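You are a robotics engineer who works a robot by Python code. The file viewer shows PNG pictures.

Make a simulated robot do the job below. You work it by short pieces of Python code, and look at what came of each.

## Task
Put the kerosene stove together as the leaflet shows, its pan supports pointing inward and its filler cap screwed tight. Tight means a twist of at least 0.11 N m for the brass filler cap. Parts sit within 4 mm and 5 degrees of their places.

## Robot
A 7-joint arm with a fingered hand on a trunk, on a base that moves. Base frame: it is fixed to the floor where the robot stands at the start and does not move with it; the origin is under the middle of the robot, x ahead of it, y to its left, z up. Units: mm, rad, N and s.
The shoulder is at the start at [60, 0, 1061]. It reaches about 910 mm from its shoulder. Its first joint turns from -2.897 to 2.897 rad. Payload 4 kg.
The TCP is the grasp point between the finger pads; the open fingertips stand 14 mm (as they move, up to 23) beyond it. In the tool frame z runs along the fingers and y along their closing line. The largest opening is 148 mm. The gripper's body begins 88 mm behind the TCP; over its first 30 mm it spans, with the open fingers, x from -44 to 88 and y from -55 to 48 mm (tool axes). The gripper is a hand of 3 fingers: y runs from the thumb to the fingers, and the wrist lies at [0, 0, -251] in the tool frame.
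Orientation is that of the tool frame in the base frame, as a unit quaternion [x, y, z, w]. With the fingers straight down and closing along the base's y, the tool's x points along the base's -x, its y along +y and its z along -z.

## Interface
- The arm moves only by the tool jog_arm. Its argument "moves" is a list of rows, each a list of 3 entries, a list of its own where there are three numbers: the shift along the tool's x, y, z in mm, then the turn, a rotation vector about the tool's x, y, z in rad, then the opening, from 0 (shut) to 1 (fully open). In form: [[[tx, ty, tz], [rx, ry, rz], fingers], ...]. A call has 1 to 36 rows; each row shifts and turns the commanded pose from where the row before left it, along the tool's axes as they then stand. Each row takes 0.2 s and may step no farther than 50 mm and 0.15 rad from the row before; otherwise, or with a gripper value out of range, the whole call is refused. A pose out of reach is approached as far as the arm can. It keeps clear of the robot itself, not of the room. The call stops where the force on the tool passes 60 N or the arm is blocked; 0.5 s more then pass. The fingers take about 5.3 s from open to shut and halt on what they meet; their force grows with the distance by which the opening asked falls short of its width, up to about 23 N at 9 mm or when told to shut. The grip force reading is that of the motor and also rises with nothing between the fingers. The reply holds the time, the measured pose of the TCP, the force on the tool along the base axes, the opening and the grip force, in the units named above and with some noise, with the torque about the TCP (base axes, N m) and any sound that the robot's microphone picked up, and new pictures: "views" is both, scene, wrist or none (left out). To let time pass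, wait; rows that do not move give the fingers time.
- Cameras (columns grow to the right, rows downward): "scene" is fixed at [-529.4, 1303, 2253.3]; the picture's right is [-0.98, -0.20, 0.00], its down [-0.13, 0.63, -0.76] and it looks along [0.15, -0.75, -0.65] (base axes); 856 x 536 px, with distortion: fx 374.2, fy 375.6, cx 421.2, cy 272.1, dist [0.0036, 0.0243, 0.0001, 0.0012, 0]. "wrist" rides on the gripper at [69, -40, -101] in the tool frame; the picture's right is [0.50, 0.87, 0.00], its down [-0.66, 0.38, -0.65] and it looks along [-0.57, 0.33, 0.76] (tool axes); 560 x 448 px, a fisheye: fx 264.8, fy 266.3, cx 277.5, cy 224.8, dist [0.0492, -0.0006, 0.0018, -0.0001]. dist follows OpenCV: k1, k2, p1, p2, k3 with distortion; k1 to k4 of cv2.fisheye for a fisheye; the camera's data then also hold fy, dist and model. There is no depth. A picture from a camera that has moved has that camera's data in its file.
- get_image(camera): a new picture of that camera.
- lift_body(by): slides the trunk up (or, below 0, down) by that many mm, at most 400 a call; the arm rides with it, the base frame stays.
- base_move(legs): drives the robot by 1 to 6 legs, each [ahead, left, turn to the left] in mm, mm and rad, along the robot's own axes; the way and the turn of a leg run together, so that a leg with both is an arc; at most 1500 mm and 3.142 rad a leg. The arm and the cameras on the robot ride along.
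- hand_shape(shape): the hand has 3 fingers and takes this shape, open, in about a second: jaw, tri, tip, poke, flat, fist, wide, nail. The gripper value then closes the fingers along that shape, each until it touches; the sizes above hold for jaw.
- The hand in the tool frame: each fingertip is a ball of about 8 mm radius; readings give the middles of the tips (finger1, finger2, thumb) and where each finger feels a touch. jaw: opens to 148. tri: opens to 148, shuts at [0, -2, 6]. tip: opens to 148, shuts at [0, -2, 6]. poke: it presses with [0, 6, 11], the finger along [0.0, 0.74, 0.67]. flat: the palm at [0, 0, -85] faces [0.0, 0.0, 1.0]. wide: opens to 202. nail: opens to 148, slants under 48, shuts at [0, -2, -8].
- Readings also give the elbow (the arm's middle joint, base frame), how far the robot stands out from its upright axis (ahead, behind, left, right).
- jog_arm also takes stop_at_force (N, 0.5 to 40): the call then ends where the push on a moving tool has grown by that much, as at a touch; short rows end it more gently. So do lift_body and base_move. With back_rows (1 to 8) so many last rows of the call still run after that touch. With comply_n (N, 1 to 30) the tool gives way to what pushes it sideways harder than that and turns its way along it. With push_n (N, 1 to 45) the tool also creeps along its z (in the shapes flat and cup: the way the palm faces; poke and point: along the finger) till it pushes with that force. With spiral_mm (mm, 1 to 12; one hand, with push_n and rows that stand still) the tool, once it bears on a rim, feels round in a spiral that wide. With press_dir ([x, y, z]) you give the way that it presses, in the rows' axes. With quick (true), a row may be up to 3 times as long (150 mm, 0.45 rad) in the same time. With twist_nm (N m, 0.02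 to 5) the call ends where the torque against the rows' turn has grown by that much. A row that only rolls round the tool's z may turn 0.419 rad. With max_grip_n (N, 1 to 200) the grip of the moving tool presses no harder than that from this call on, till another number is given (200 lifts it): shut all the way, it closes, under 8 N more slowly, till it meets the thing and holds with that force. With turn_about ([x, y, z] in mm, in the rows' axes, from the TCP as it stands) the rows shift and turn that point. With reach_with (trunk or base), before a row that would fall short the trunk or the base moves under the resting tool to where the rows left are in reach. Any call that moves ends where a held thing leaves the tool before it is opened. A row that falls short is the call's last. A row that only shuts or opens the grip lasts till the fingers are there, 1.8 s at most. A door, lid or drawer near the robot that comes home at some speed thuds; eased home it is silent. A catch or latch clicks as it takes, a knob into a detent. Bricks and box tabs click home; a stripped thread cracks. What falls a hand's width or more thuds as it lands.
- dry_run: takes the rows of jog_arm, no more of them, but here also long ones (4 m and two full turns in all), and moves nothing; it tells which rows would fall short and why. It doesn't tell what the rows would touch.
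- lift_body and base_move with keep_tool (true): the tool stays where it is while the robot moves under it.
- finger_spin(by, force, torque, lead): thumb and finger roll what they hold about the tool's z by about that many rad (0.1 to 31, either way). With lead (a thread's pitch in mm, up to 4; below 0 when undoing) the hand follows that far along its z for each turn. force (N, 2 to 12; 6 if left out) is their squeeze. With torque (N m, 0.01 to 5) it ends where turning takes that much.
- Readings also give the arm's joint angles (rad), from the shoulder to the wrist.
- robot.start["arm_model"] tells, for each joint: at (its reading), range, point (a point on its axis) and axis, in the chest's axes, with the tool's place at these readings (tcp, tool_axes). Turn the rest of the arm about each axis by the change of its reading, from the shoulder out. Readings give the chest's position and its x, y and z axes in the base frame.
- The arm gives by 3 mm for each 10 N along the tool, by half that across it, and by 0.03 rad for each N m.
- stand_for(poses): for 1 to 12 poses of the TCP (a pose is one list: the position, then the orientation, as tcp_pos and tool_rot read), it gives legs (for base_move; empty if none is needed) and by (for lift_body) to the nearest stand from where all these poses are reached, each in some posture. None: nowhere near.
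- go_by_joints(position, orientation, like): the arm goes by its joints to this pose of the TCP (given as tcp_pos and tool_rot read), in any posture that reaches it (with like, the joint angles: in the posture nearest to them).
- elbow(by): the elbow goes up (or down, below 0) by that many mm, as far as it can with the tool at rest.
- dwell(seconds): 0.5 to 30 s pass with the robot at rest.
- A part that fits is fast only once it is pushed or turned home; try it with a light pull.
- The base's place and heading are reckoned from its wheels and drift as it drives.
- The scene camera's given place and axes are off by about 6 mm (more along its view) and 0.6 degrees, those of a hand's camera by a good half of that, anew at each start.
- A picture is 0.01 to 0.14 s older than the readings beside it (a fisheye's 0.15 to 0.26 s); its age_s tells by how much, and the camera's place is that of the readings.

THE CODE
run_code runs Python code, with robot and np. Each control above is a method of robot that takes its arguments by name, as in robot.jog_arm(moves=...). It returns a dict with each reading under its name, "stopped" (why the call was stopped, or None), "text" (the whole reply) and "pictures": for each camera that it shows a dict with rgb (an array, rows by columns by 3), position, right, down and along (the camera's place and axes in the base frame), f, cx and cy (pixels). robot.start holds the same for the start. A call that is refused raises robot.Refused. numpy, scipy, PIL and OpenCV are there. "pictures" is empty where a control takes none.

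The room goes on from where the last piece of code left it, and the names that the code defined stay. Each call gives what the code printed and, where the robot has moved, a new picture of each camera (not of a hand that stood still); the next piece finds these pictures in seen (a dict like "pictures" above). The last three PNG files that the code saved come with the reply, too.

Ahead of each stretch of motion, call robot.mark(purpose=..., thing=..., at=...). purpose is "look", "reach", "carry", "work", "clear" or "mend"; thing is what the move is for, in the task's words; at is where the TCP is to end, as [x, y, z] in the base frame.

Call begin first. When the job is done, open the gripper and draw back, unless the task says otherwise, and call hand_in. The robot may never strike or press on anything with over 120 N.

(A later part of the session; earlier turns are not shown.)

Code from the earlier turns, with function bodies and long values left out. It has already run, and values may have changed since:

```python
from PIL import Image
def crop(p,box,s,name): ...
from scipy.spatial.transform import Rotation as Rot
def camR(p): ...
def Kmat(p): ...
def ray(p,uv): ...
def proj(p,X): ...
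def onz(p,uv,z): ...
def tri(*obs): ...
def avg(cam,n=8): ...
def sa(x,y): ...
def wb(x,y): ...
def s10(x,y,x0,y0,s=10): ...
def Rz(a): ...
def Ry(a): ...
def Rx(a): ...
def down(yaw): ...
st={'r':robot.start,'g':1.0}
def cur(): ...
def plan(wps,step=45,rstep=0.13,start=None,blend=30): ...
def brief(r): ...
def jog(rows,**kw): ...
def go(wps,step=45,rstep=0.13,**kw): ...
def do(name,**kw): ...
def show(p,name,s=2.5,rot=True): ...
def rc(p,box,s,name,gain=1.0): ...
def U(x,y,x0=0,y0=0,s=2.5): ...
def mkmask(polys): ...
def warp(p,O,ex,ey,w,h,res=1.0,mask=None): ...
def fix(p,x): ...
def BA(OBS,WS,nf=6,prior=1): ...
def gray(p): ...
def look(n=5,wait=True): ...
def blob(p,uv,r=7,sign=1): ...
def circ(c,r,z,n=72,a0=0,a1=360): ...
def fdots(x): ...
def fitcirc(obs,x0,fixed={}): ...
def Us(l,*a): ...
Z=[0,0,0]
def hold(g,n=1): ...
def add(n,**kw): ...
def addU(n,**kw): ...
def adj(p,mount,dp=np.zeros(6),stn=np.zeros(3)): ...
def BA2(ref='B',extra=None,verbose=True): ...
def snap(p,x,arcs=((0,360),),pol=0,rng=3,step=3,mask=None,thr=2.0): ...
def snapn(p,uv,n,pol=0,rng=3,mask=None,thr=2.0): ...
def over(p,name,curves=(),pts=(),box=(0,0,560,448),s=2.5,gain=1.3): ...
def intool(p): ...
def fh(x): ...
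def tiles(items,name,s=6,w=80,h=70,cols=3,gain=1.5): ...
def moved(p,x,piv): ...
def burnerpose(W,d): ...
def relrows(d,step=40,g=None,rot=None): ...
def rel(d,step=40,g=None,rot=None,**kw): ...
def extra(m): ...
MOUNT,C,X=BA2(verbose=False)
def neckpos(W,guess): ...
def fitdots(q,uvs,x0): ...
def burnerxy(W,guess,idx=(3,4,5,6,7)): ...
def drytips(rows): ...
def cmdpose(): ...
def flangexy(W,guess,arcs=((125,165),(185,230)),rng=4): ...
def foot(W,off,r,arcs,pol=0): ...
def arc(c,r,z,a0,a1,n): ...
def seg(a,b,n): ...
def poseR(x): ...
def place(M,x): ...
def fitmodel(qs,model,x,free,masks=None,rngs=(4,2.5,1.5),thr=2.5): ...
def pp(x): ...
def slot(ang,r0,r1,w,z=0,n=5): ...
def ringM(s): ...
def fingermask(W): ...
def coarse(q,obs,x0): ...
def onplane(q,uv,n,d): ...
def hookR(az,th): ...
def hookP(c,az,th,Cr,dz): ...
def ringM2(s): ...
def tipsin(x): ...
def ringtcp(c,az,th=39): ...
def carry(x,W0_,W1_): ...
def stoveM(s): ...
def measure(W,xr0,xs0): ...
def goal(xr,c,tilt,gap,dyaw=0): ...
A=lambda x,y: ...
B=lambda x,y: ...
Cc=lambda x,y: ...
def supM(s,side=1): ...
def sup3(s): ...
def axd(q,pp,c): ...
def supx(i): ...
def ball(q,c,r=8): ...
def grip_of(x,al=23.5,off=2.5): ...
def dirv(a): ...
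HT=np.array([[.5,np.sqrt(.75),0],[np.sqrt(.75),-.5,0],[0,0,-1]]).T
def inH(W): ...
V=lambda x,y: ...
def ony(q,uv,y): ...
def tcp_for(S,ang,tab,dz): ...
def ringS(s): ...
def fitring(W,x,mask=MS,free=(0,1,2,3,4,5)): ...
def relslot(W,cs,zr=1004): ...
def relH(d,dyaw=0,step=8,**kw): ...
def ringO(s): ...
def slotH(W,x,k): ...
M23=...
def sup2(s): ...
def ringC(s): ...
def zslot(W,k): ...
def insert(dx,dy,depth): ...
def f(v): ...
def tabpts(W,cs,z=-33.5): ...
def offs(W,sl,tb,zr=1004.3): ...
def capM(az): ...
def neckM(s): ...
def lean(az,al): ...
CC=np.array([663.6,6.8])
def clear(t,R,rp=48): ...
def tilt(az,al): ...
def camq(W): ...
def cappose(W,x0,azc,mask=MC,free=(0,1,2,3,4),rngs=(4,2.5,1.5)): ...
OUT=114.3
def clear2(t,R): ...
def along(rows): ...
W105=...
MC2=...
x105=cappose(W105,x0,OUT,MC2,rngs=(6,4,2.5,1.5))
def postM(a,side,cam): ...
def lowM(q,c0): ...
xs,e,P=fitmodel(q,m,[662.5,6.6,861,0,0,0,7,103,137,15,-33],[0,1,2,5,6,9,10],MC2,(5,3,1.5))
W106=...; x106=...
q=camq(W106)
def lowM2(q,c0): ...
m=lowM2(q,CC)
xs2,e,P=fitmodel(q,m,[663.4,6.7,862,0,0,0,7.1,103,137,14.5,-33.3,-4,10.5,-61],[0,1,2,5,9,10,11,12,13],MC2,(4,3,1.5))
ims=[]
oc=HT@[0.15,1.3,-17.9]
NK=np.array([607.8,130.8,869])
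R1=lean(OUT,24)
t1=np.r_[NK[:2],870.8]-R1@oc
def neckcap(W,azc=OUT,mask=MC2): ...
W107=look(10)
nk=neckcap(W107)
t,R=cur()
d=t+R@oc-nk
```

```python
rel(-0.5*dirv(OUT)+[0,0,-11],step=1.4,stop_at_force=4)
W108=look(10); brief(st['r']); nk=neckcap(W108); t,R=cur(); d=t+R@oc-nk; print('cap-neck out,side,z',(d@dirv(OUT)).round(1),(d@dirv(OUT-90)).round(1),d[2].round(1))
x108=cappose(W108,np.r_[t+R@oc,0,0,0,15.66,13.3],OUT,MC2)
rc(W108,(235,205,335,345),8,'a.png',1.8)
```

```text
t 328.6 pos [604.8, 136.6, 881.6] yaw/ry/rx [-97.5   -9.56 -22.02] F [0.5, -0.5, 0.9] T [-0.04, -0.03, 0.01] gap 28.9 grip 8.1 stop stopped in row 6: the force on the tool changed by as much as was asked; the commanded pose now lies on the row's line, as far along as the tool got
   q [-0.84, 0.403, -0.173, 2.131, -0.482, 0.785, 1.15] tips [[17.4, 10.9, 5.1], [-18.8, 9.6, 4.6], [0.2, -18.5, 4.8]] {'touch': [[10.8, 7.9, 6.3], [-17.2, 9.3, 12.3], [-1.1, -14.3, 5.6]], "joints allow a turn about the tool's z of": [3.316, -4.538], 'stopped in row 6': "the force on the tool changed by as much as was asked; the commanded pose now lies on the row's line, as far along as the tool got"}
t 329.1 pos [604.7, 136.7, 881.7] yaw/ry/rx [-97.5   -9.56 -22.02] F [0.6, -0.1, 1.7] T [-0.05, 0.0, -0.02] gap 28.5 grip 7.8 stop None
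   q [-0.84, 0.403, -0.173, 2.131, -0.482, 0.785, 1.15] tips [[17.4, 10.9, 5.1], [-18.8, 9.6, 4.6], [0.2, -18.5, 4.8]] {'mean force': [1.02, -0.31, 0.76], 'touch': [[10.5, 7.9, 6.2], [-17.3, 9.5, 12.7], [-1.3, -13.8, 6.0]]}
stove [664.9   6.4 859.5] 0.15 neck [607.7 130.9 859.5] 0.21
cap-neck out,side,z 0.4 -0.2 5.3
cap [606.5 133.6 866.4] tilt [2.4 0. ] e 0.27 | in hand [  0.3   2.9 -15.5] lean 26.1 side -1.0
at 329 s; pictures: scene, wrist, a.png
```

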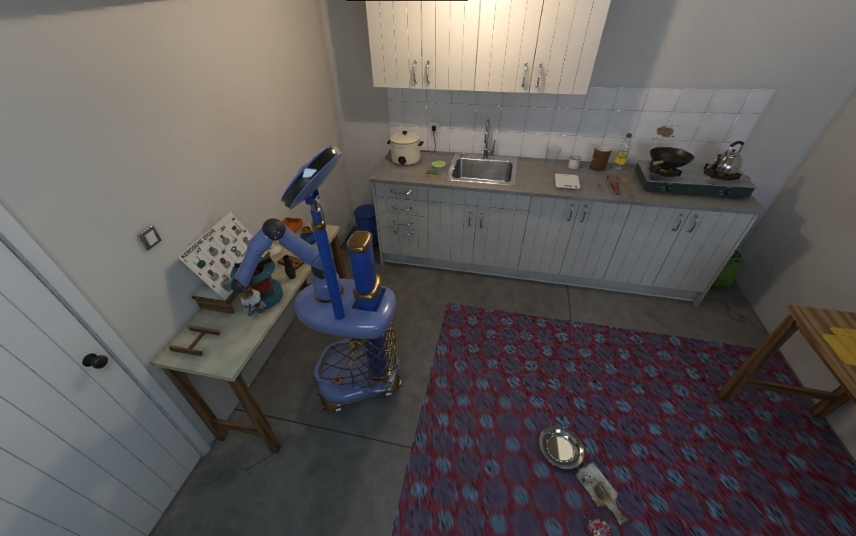

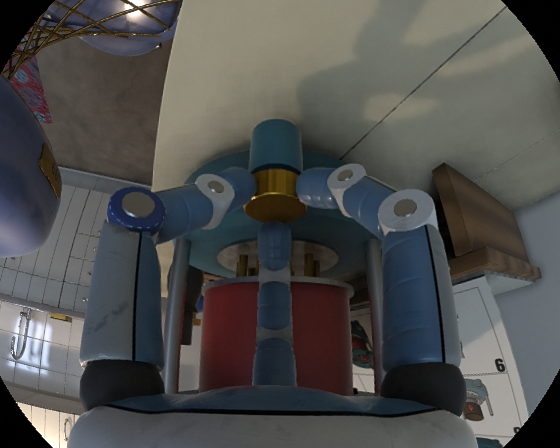

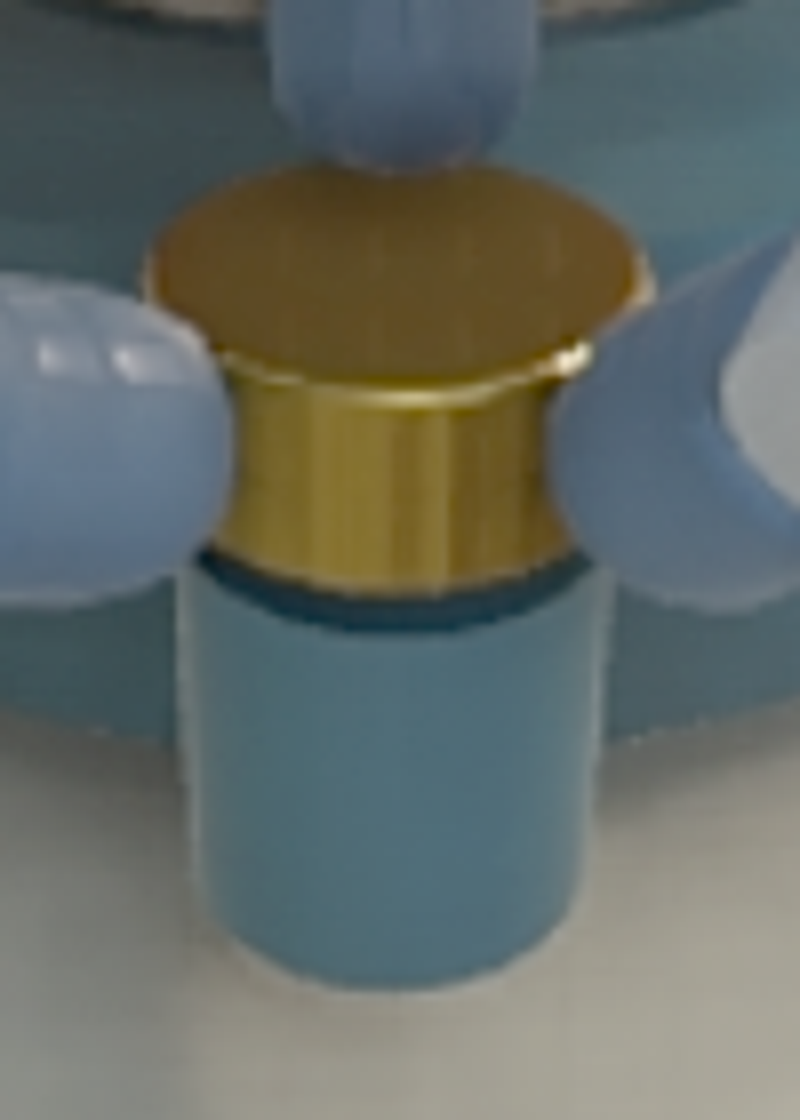

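```python
def swing(c,deg,dz=0,rstep=0.1,g=None,start=None,shift=(0,0,0)):
    """rows that turn the hand about the vertical through c"""
    t,R=start if start is not None else cur(); c=np.r_[c[:2],0]; n=int(np.ceil(abs(np.radians(deg))/rstep)); rows=[]; tp,Rp_=t,R; g=st['g'] if g is None else g
    for k in range(1,n+1):
        Q=Rz(deg*k/n); tk=c+Q@(t-c)+np.array([0,0,dz])*k/n+np.array(shift)*k/n; Rk=Q@R
        rows.append([(Rp_.T@(tk-tp)).tolist(),Rot.from_matrix(Rp_.T@Rk).as_rotvec().tolist(),g]); tp,Rp_=tk,Rk
    return rows
CC=np.array([664.6,6.5]); NK=np.array([607.5,131.3,870])
rows=swing(NK,-60,-1.2); P=along(rows); print([float(clear2(*p)) for p in P]); print(robot.dry_run(moves=rows)['text'])
robot.mark(purpose='work',thing='brass filler cap',at=P[-1][0].round(1).tolist())
jog(rows,twist_nm=0.15,stop_at_force=7)
W109=look(10); brief(st['r']); show(W109,'b.png'); rc(W109,(235,205,335,345),8,'a.png',1.8)
```

```text
[28.2, 27.8, 27.2, 26.2, 25.0, 23.5, 21.6, 19.5, 17.0, 14.3, 11.2]
every row is in reach
fingertips at the last pose, as now bent (base frame): [[629.0, 130.0, 872.0], [598.0, 119.0, 884.0], [601.0, 150.0, 872.0]]
t 331.6 pos [610.6, 136.6, 881.6] yaw/ry/rx [-152.99   13.87  -20.01] F [2.0, 0.3, 0.3] T [0.0, -0.04, 0.03] gap 28.5 grip 8.7 stop None
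   q [-0.737, 0.592, -0.276, 1.812, -0.035, 1.134, 1.642] tips [[18.0, 10.1, 5.4], [-16.6, 10.1, 5.7], [-0.1, -19.9, 4.6]] {'touch': [[12.0, 8.5, 6.2], [-15.9, 10.1, 12.8], [-1.0, -14.3, 6.2]], "joints allow a turn about the tool's z of": [2.443, -5.585]}
t 332.2 pos [610.6, 136.7, 881.6] yaw/ry/rx [-153.02   13.79  -19.87] F [2.1, 0.4, -0.1] T [0.02, 0.0, 0.01] gap 28.2 grip 6.7 stop None
   q [-0.737, 0.592, -0.276, 1.813, -0.035, 1.133, 1.641] tips [[18.0, 10.1, 5.4], [-16.6, 10.1, 5.7], [-0.1, -19.9, 4.6]] {'mean force': [1.65, 1.2, 0.76], 'touch': [[11.9, 8.0, 5.7], [-16.4, 9.9, 12.9], [-0.9, -13.6, 7.4]]}
at 332 s; pictures: scene, wrist, b.png, a.png
```

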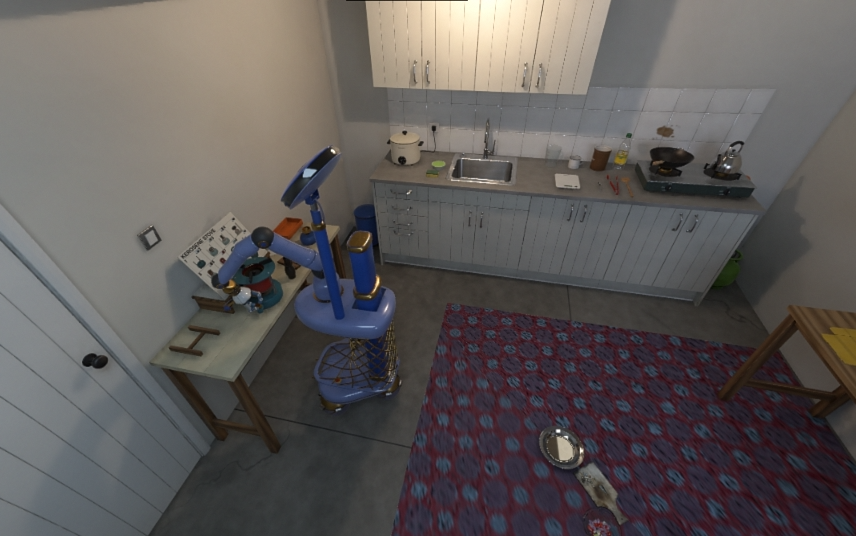

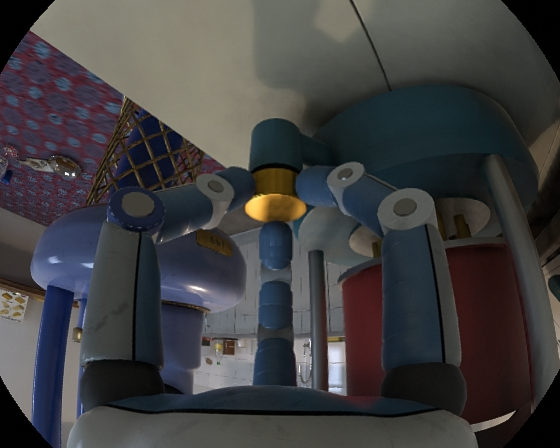

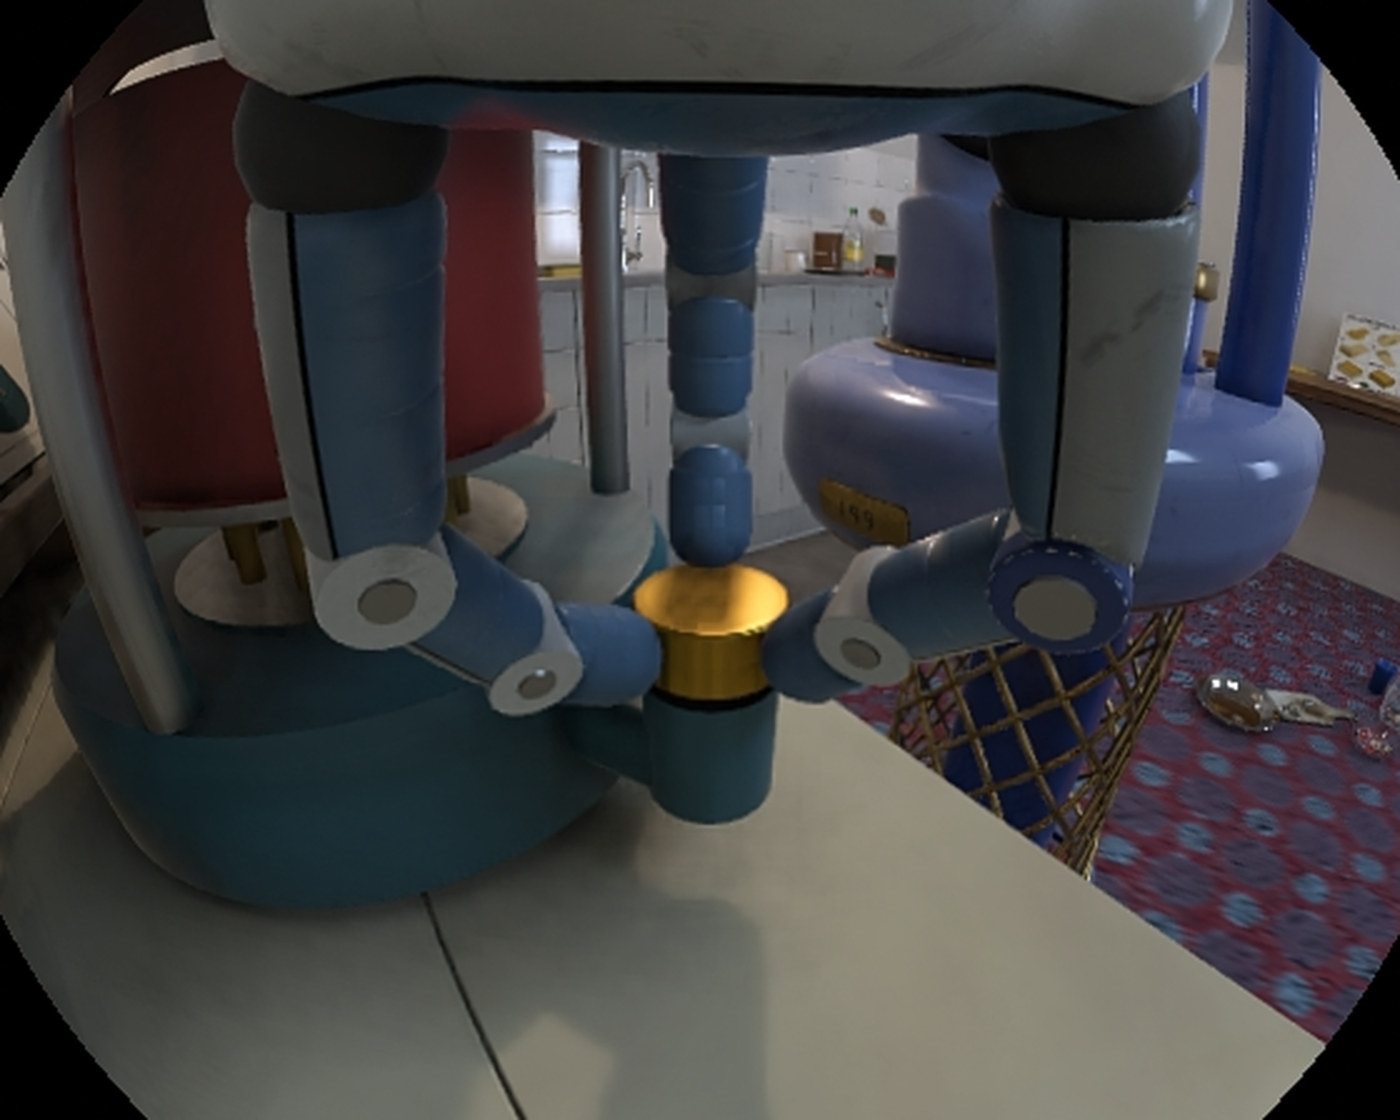

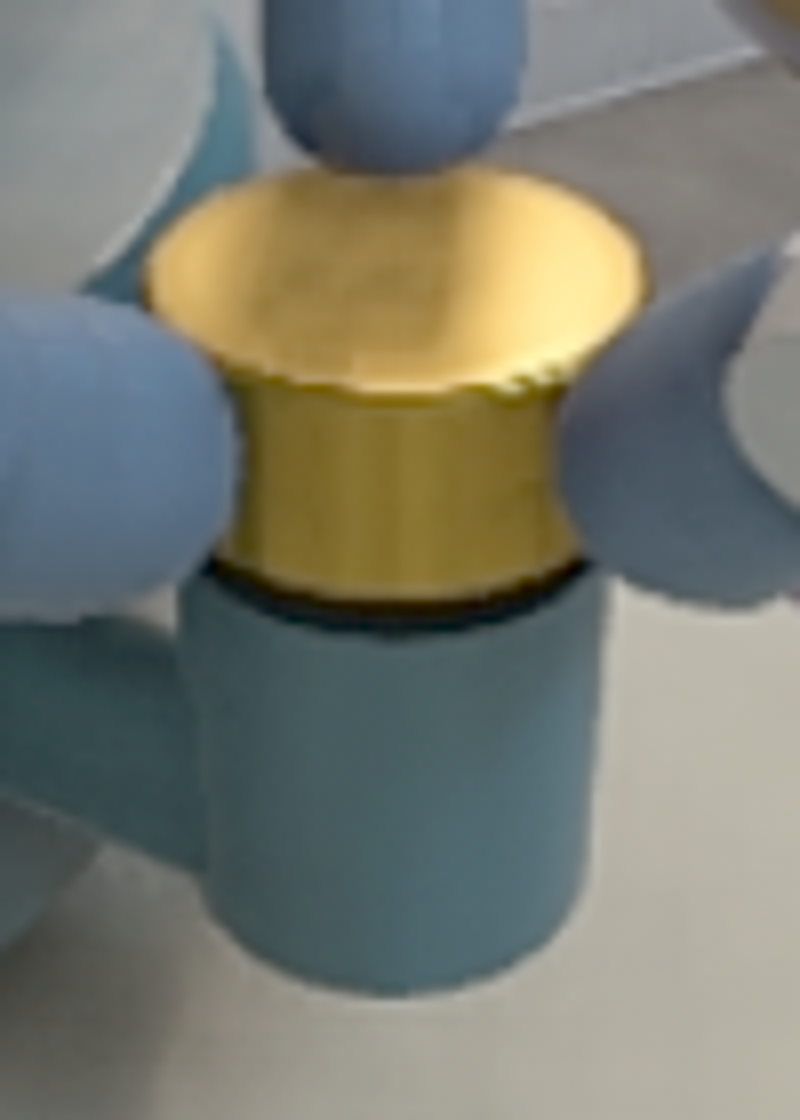

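```python
def gapPx(W,x0=278,x1=291,y0=268,y1=296):
    a=W['rgb'][::-1,::-1].astype(float)[y0:y1,x0:x1].mean(1); s=np.arange(0,len(a)-1,0.05)
    f=lambda v:np.interp(s,np.arange(len(a)),v)
    return a
def spoutM(azc,zb=-32.06):
    return lambda s:np.vstack([arc((0,0),s[0],0,azc-65,azc+65,30),arc((0,0),s[0],zb,azc-80,azc+80,30)]+[seg(s[0]*dirv(azc+k*82)+[0,0,2],s[0]*dirv(azc+k*82)+[0,0,-36],10) for k in (1,-1)])
def azof(W): v=-W['tcp'][1][:,2]; return np.degrees(np.arctan2(v[1],v[0]))
def capgap(W,mask,z0=4.0,draw=None):
    q=camq(W); a=azof(W); xsp,e,P=fitmodel(q,spoutM(a),[NK[0],NK[1],860.4,0,0,0,14.6],[0,1,2],mask,(5,3,1.5))
    m=lambda s:np.vstack([arc((0,0),s[0],0,a-35,a+35,20)]); xb,e2,P=fitmodel(q,m,[xsp[0],xsp[1],xsp[2]+z0,0,0,0,15.5],[2],mask,(2.5,1.5))
    m2=lambda s:np.vstack([arc((0,0),s[0],13.3,a+100,a+260,30)]); xt,e3,P=fitmodel(q,m2,[xsp[0],xsp[1],xsp[2]+z0,0,0,0,15.5],[2],mask,(3.5,2.5,1.5))
    print('az',a.round(1),'spout',xsp[:3].round(1),round(e,2),'gap by bottom',(xb[2]-xsp[2]).round(2),'by top',(xt[2]-xsp[2]).round(2))
    if draw: over(q,draw,[place(spoutM(a)(xsp[6:]),xsp)[0],place(m(xb[6:]),xb)[0],place(m2(xt[6:]),xt)[0]],[],(215,195,355,345),7,1.8)
    return xsp
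capgap(W108,MC2); capgap(W109,MC2)
def cappose_tcp(psi,al,znear=868.5,c=None):
    c=NK if c is None else c; R=lean(OUT+psi,al); return np.r_[c[:2],znear+0.5*21.5*np.sin(np.radians(al))]-5.8*R[:,2],R
def back(psi0,psi1,al0,al1,znear,g=0.32,c=None,rstep=0.14):
    t,R=cur(); n=int(np.ceil(np.radians(psi1-psi0)/rstep)); tb,Rb=cappose_tcp(psi0,al0,znear,c); dt=t-tb; dR=Rot.from_matrix(R@Rb.T).as_rotvec(); rows=[]; tp,Rp_=t,R
    for k in range(1,n+1):
        u=k/n; tk,Rk=cappose_tcp(psi0+(psi1-psi0)*u,al0+(al1-al0)*u,znear,c); w=max(0,1-u*2.5); tk=tk+dt*w; Rk=Rot.from_rotvec(dR*(1-u)).as_matrix()@Rk
        rows.append([(Rp_.T@(tk-tp)).tolist(),Rot.from_matrix(Rp_.T@Rk).as_rotvec().tolist(),g]); tp,Rp_=tk,Rk
    return rows
rows=back(-60,52,24,20,868.5); P=along(rows); print([float(clear2(*p)) for p in P]); dr=robot.dry_run(moves=rows)['text']; print(dr)
if dr.startswith('every') and min(clear2(*p) for p in P)>5:
    robot.mark(purpose='work',thing='brass filler cap',at=P[-1][0].round(1).tolist())
    jog(hold(0.32,1)); jog(back(-60,52,24,20,868.5),stop_at_force=6)
    W110=look(10); brief(st['r']); xsp=capgap(W110,M23,draw='a.png'); t,R=cur(); print('centroid-spout',(t+5.8*R[:,2]-xsp[:3]).round(1)); print(tipsin(xsp)); show(W110,'b.png')
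```

```text
az 114.2 spout [607.3 131.9 861.3] 0.21 gap by bottom 4.0 by top 4.2
az 54.2 spout [608.  132.4 861.3] 0.11 gap by bottom 3.77 by top 4.01
[14.7, 17.4, 19.5, 21.1, 22.1, 22.6, 22.7, 22.2, 21.1, 19.5, 17.3, 14.6, 11.4, 7.6]
every row is in reach
fingertips at the last pose, as now bent (base frame): [[603.0, 149.0, 868.0], [625.0, 126.0, 878.0], [594.0, 115.0, 868.0]]
t 333.4 pos [610.1, 136.4, 881.4] yaw/ry/rx [-153.02   13.79  -19.87] F [-0.3, -0.2, -0.5] T [-0.01, 0.0, 0.0] gap 47.9 grip 0.0 stop None
   q [-0.737, 0.592, -0.276, 1.815, -0.035, 1.133, 1.641] tips [[27.5, 16.4, 5.7], [-25.7, 14.9, 5.2], [0.0, -31.0, 6.5]] {'mean force': [0.81, 0.44, 0.31], "joints allow a turn about the tool's z of": [2.443, -5.585]}
t 336.7 pos [605.9, 129.5, 876.9] yaw/ry/rx [-44.71 -19.67  -4.64] F [-0.3, 0.0, -0.6] T [0.05, -0.03, -0.02] gap 45.6 grip 0.1 stop None
   q [-0.66, 0.229, -0.094, 2.412, -0.752, 0.337, 0.463] tips [[27.5, 16.3, 5.4], [-26.7, 14.6, 5.2], [0.0, -32.0, 6.0]] {"joints allow a turn about the tool's z of": [4.363, -3.84]}
t 337.2 pos [605.9, 129.6, 876.7] yaw/ry/rx [-44.72 -19.77  -4.69] F [-0.1, 0.2, 0.6] T [0.04, 0.01, -0.02] gap 45.6 grip 0.0 stop None
   q [-0.66, 0.23, -0.094, 2.412, -0.754, 0.337, 0.464] tips [[27.5, 16.3, 5.4], [-26.7, 14.6, 5.2], [0.0, -32.0, 6.0]] {'mean force': [0.08, 0.06, -0.15]}
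az 167.2 spout [606.  130.3 861.2] 0.17 gap by bottom 3.77 by top 4.27
centroid-spout [ 1.9 -1.2 10.1]
[[ -5.9  29.5   5.2]
 [ 29.2  -8.7  21.2]
 [-19.3 -24.5   4.2]]
at 337 s; pictures: scene, wrist, a.png, b.png
```

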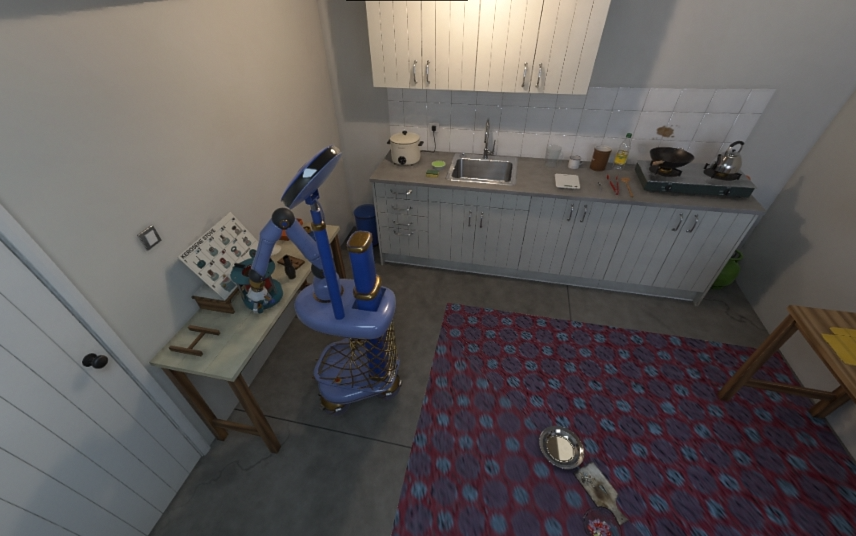

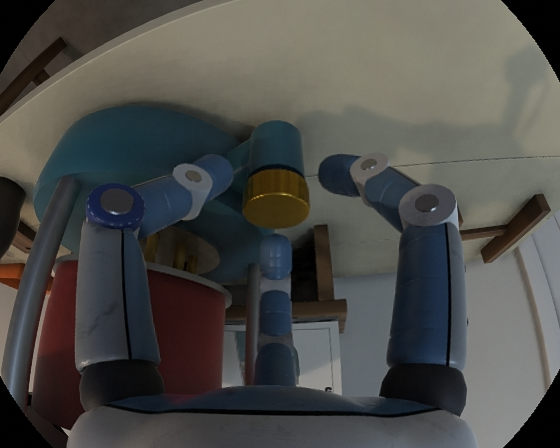

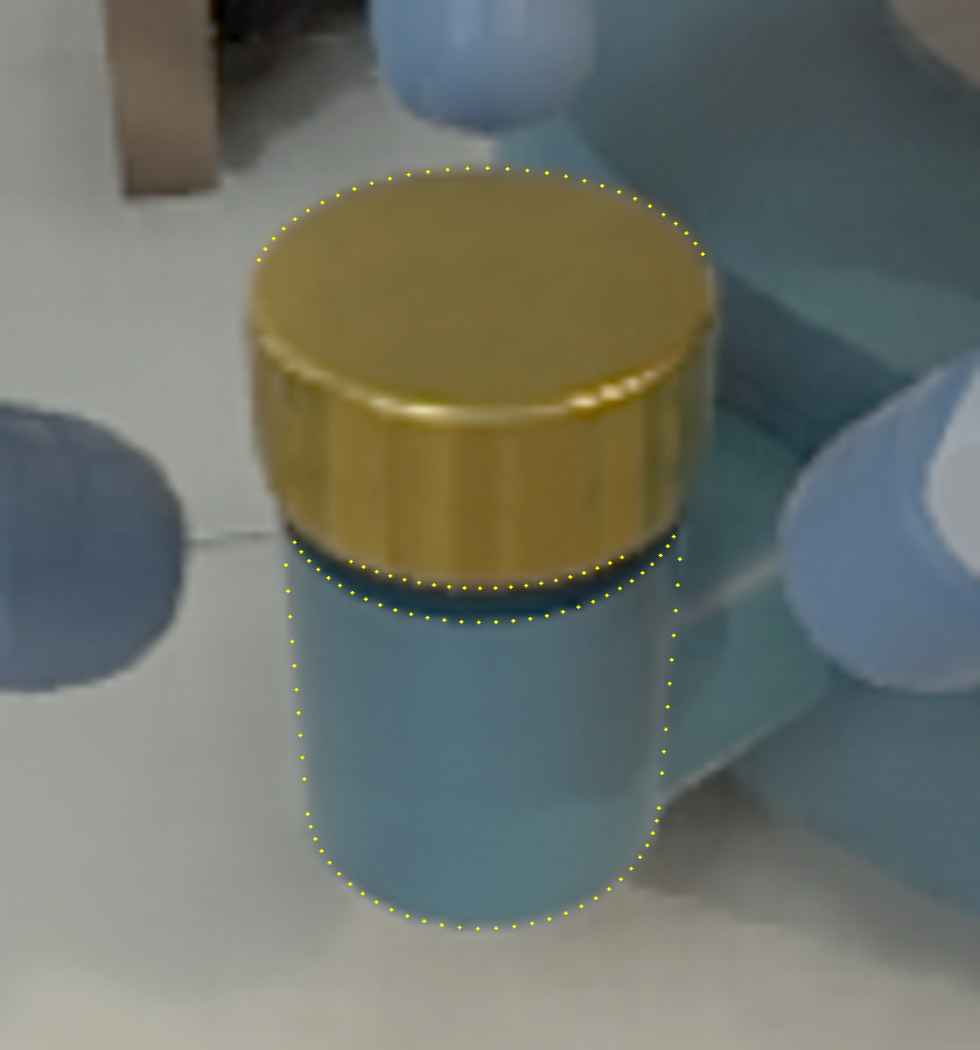

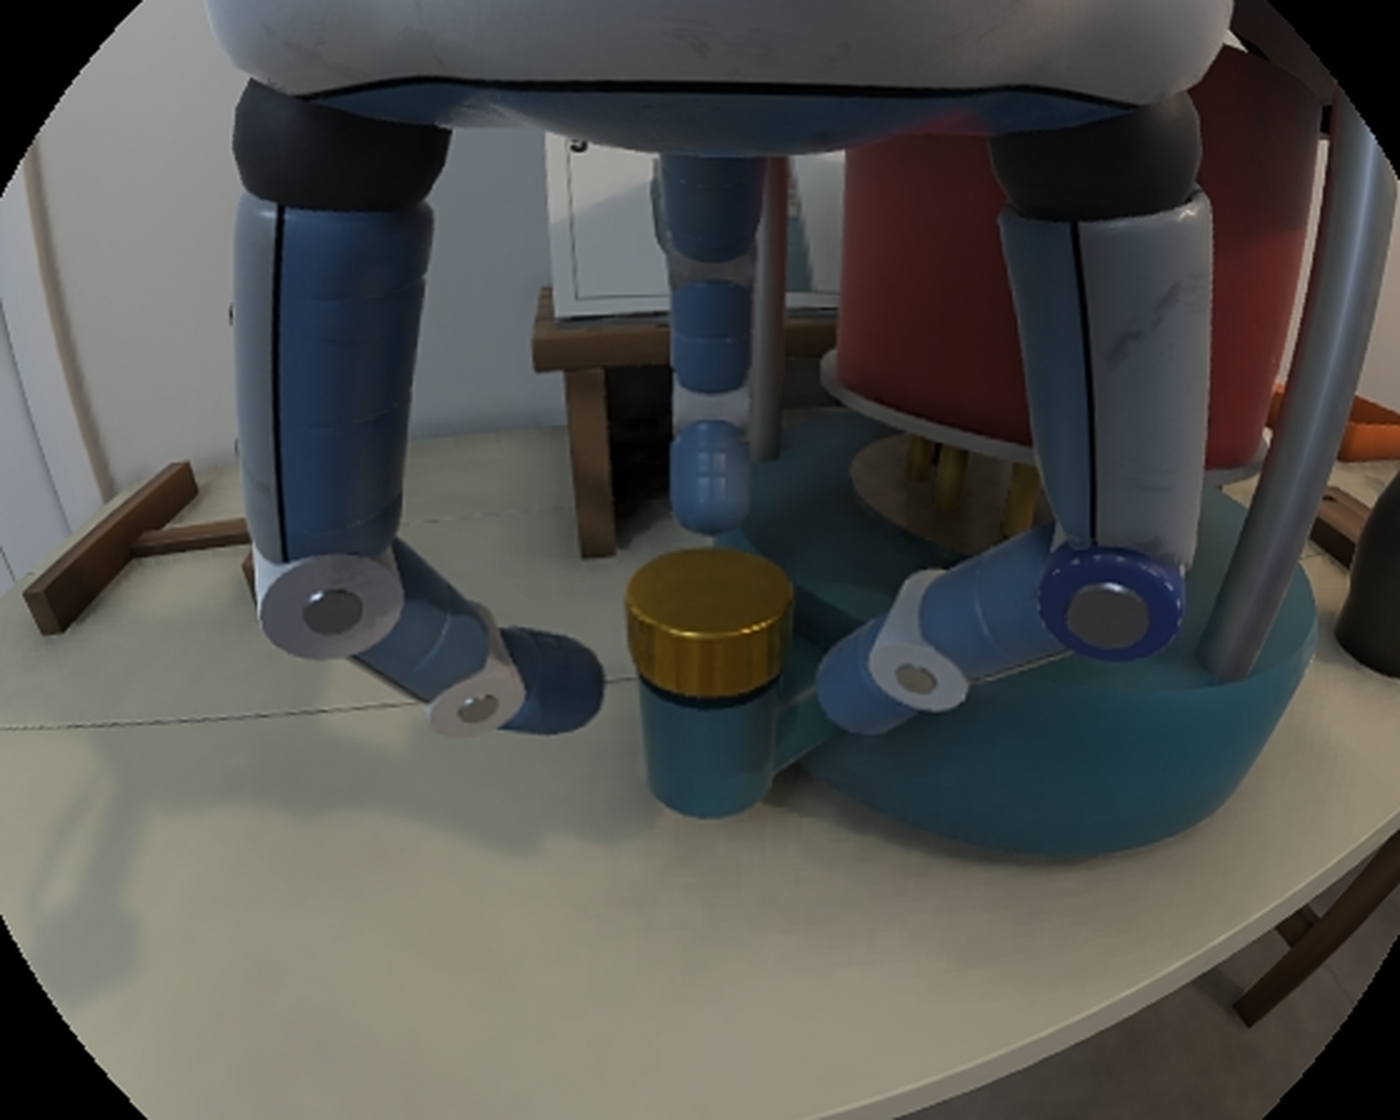

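```python
def stroke(deg=-104,dz=-1.0,grip=9,tw=0.15,rstep=0.1,F=8):
    jog(hold(0.0,3),max_grip_n=grip)
    if st['r']['grip_force']<4: jog(hold(0.0,2))
    t,R=cur(); c=t+5.8*R[:,2]; c=0.5*(c+NK)
    rows=swing(c,deg,dz,rstep); assert min(clear2(*p) for p in along(rows))>4
    return jog(rows,twist_nm=tw,stop_at_force=F)
robot.mark(purpose='work',thing='brass filler cap',at=cappose_tcp(-52,20)[0].round(1).tolist())
stroke()
W111=look(10); brief(st['r']); xsp=capgap(W111,MC2,3.2,draw='a.png'); print(tipsin(xsp))
```

```text
t 338.8 pos [606.0, 131.7, 876.3] yaw/ry/rx [-44.72 -19.52  -4.71] F [-1.1, -0.6, 0.0] T [-0.02, 0.05, -0.02] gap 27.1 grip 6.2 stop None
   q [-0.66, 0.232, -0.094, 2.412, -0.752, 0.337, 0.463] tips [[18.9, 12.0, 5.7], [-19.1, 11.4, 5.9], [0.1, -20.5, 5.7]] {'mean force': [-0.64, -0.24, 0.08], 'touch': [[14.8, 8.3, 7.0], [-14.6, 8.2, 3.7], [0.8, -15.8, 6.7]], "joints allow a turn about the tool's z of": [4.363, -3.84]}
t 343.0 pos [605.4, 131.5, 874.9] yaw/ry/rx [-146.38    8.97  -18.01] F [-2.8, 0.1, 2.9] T [0.09, 0.01, 0.03] gap 27.1 grip 9.0 stop None
   q [-0.735, 0.532, -0.255, 1.918, -0.079, 0.997, 1.559] tips [[19.3, 10.1, 5.3], [-19.4, 10.7, 5.0], [0.1, -20.5, 5.7]] {'touch': [[15.0, 8.5, 6.6], [-15.3, 8.8, 4.0], [0.1, -16.4, 6.6]], "joints allow a turn about the tool's z of": [2.443, -5.411]}
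t 343.5 pos [605.5, 131.5, 874.9] yaw/ry/rx [-146.38    8.97  -18.01] F [-2.1, 0.1, 3.0] T [0.07, -0.04, 0.04] gap 27.1 grip 8.7 stop None
   q [-0.733, 0.532, -0.253, 1.918, -0.079, 0.997, 1.557] tips [[19.3, 10.1, 5.3], [-19.4, 10.7, 5.0], [0.1, -20.5, 5.7]] {'mean force': [-2.98, -0.07, 3.33], 'touch': [[14.7, 7.9, 7.0], [-14.6, 9.3, 3.7], [-0.5, -15.5, 6.9]]}
az 63.0 spout [605.6 130.5 861. ] 0.1 gap by bottom 3.11 by top 3.66
[[ 20.4   0.5   5. ]
 [-11.  -18.7  16.8]
 [-12.2  16.1   4.9]]
at 344 s; pictures: scene, wrist, a.png
```

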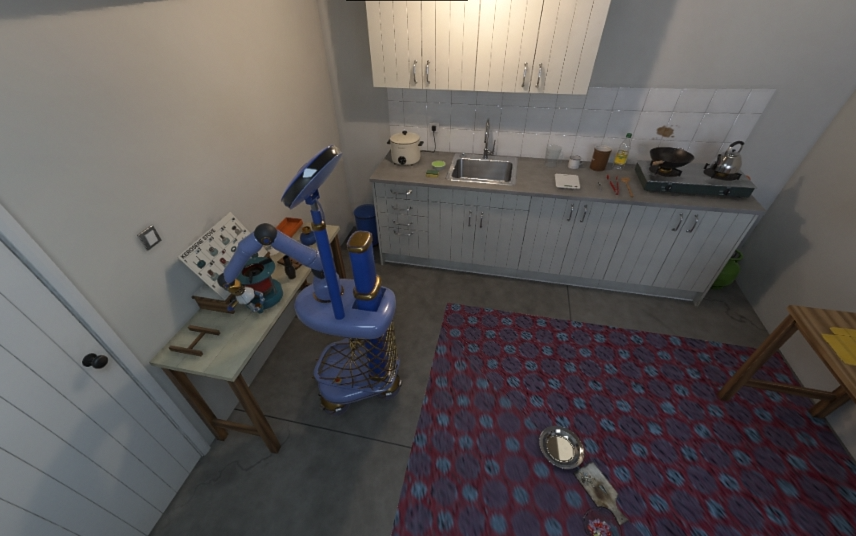

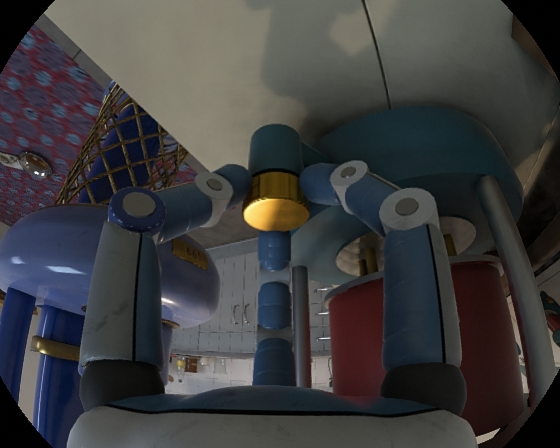

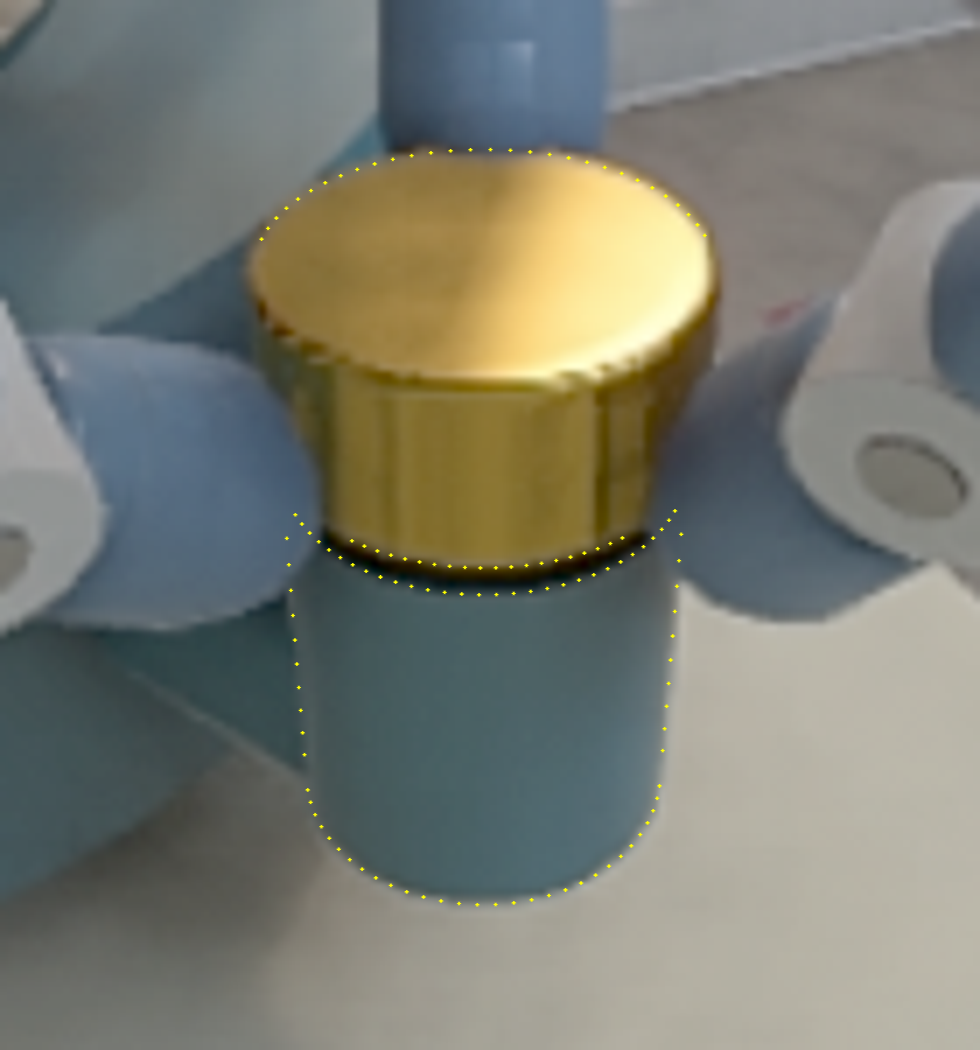

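```python
NK=np.array([607.0,131.0,870])
def regrip(znear=868.8,psi1=52,al1=20):
    t,R=cur(); v=-R[:,2]; psi0=np.degrees(np.arctan2(v[1],v[0]))-OUT; al0=np.degrees(np.arccos(v[2]))
    robot.mark(purpose='work',thing='brass filler cap',at=cappose_tcp(psi1,al1,znear)[0].round(1).tolist())
    jog(hold(0.32,1)); rows=back(psi0,psi1,al0,al1,znear); assert min(clear2(*p) for p in along(rows))>4
    return jog(rows,stop_at_force=6)
r=regrip()
if r['stopped'] is None:
    W112=look(8); xsp=capgap(W112,M23,3.1); t,R=cur(); d=t+5.8*R[:,2]-xsp[:3]; print('centroid-spout',d.round(1))
    if np.hypot(*d[:2])<3.2:
        robot.mark(purpose='work',thing='brass filler cap',at=cappose_tcp(-52,20)[0].round(1).tolist())
        stroke(dz=-0.6)
        W113=look(10); brief(st['r']); xsp=capgap(W113,MC2,2.5,draw='a.png'); print(tipsin(xsp))
```

```text
t 345.6 pos [605.3, 131.9, 874.8] yaw/ry/rx [-146.38    8.97  -18.01] F [-0.6, -0.1, 0.7] T [-0.02, 0.0, -0.05] gap 48.3 grip 0.0 stop None
   q [-0.735, 0.531, -0.253, 1.92, -0.079, 0.997, 1.559] tips [[27.3, 15.7, 5.7], [-27.5, 15.8, 6.2], [-0.2, -30.9, 5.5]] {'mean force': [-0.27, -0.18, 0.67], "joints allow a turn about the tool's z of": [2.443, -5.411]}
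t 348.6 pos [609.5, 130.4, 877.4] yaw/ry/rx [-44.46 -19.78  -5.27] F [0.0, 0.4, -0.3] T [0.03, 0.02, -0.02] gap 48.8 grip 0.0 stop None
   q [-0.66, 0.237, -0.093, 2.402, -0.761, 0.347, 0.464] tips [[28.5, 15.6, 7.0], [-27.5, 15.8, 6.2], [0.8, -32.4, 6.2]] {"joints allow a turn about the tool's z of": [4.363, -3.665]}
az 165.8 spout [606.6 130.7 861.4] 0.16 gap by bottom 3.31 by top 3.78
centroid-spout [ 4.9 -0.7 10.5]
at 349 s; pictures: scene, wrist
```

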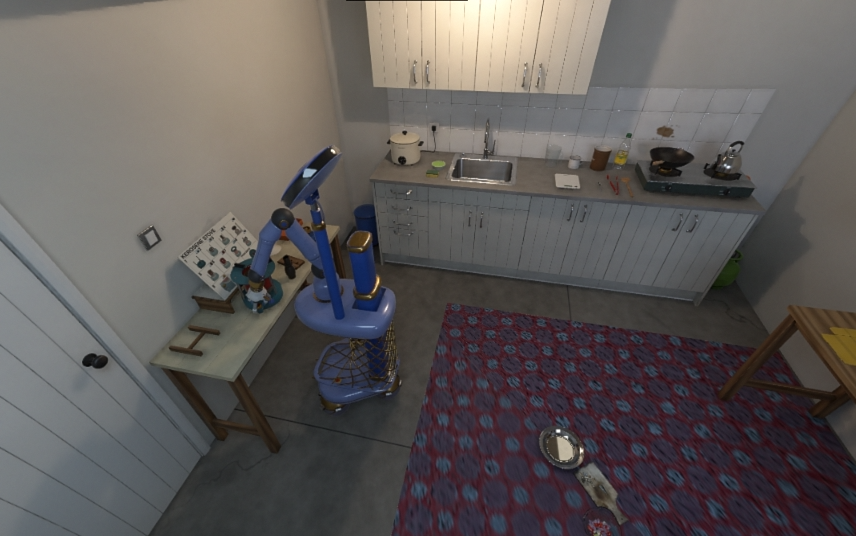

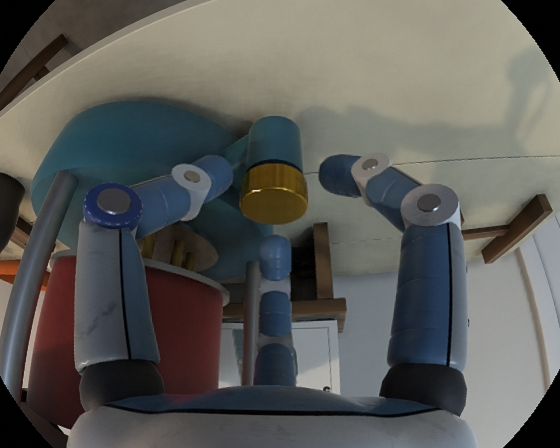

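```python
def centre(xsp,zc=10.0):
    t,R=cur(); v=-R[:,2]; a=np.degrees(np.arctan2(v[1],v[0])); d=(xsp[:3]-1.3*dirv(a)+[0,0,zc])-(t+5.8*R[:,2]); print('correct',d.round(1))
    if np.linalg.norm(d)>1.5: jog([[(R.T@d/2).tolist(),Z,0.27]]*2)
robot.mark(purpose='work',thing='brass filler cap',at=cappose_tcp(-52,20)[0].round(1).tolist())
centre(xsp); stroke(dz=-0.6)
W113=look(10); brief(st['r']); xsp=capgap(W113,MC2,2.5,draw='a.png'); print(tipsin(xsp))
```

```text
correct [-3.6  0.4 -0.5]
t 349.9 pos [604.6, 131.6, 875.4] yaw/ry/rx [-44.82 -19.81  -5.22] F [0.3, 1.5, 0.2] T [0.08, -0.03, 0.02] gap 41.1 grip 0.2 stop None
   q [-0.674, 0.234, -0.096, 2.41, -0.77, 0.347, 0.487] tips [[23.1, 13.6, 4.6], [-22.6, 12.6, 5.1], [0.7, -27.7, 6.4]] {"joints allow a turn about the tool's z of": [4.363, -3.84]}
t 351.3 pos [604.7, 131.6, 875.3] yaw/ry/rx [-44.82 -19.81  -5.22] F [-0.7, -0.6, 0.0] T [-0.02, -0.02, -0.02] gap 30.3 grip 6.1 stop None
   q [-0.672, 0.234, -0.096, 2.41, -0.768, 0.347, 0.485] tips [[19.2, 10.5, 5.1], [-20.5, 11.2, 5.8], [-0.2, -22.1, 6.1]] {'mean force': [-0.28, 0.04, 0.22], 'touch': [[14.6, 7.0, 5.9], [-15.1, 9.0, 5.5], [0.4, -16.5, 7.4]], "joints allow a turn about the tool's z of": [4.363, -3.84]}
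t 355.6 pos [608.3, 132.5, 877.2] yaw/ry/rx [-146.11    9.53  -18.46] F [-0.4, -1.5, 0.1] T [-0.03, 0.01, 0.08] gap 31.5 grip 6.0 stop None
   q [-0.731, 0.538, -0.25, 1.901, -0.08, 1.021, 1.555] tips [[19.1, 9.6, 4.7], [-19.7, 10.3, 4.4], [-0.1, -22.0, 5.2]] {'touch': [[13.7, 7.0, 5.7], [-15.2, 7.6, 7.5], [1.7, -16.1, 5.7]], "joints allow a turn about the tool's z of": [2.443, -5.411]}
t 356.1 pos [608.4, 132.5, 877.3] yaw/ry/rx [-146.01    9.54  -18.35] F [-1.4, -1.3, 0.5] T [0.01, 0.0, 0.03] gap 31.0 grip 6.4 stop None
   q [-0.731, 0.536, -0.25, 1.901, -0.08, 1.021, 1.555] tips [[19.1, 9.6, 4.7], [-19.7, 10.3, 4.4], [-0.1, -22.0, 5.2]] {'mean force': [0.1, -1.05, -0.35], 'touch': [[14.4, 7.4, 5.9], [-15.0, 7.4, 7.1], [1.3, -16.5, 6.0]]}
az 61.9 spout [609.6 134.1 866.2] 0.28 gap by bottom 0.93 by top -0.05
[[ 18.9  -1.6   2.6]
 [-12.3 -21.   14.8]
 [-14.3  14.6   2.5]]
at 356 s; pictures: scene, wrist, a.png
```

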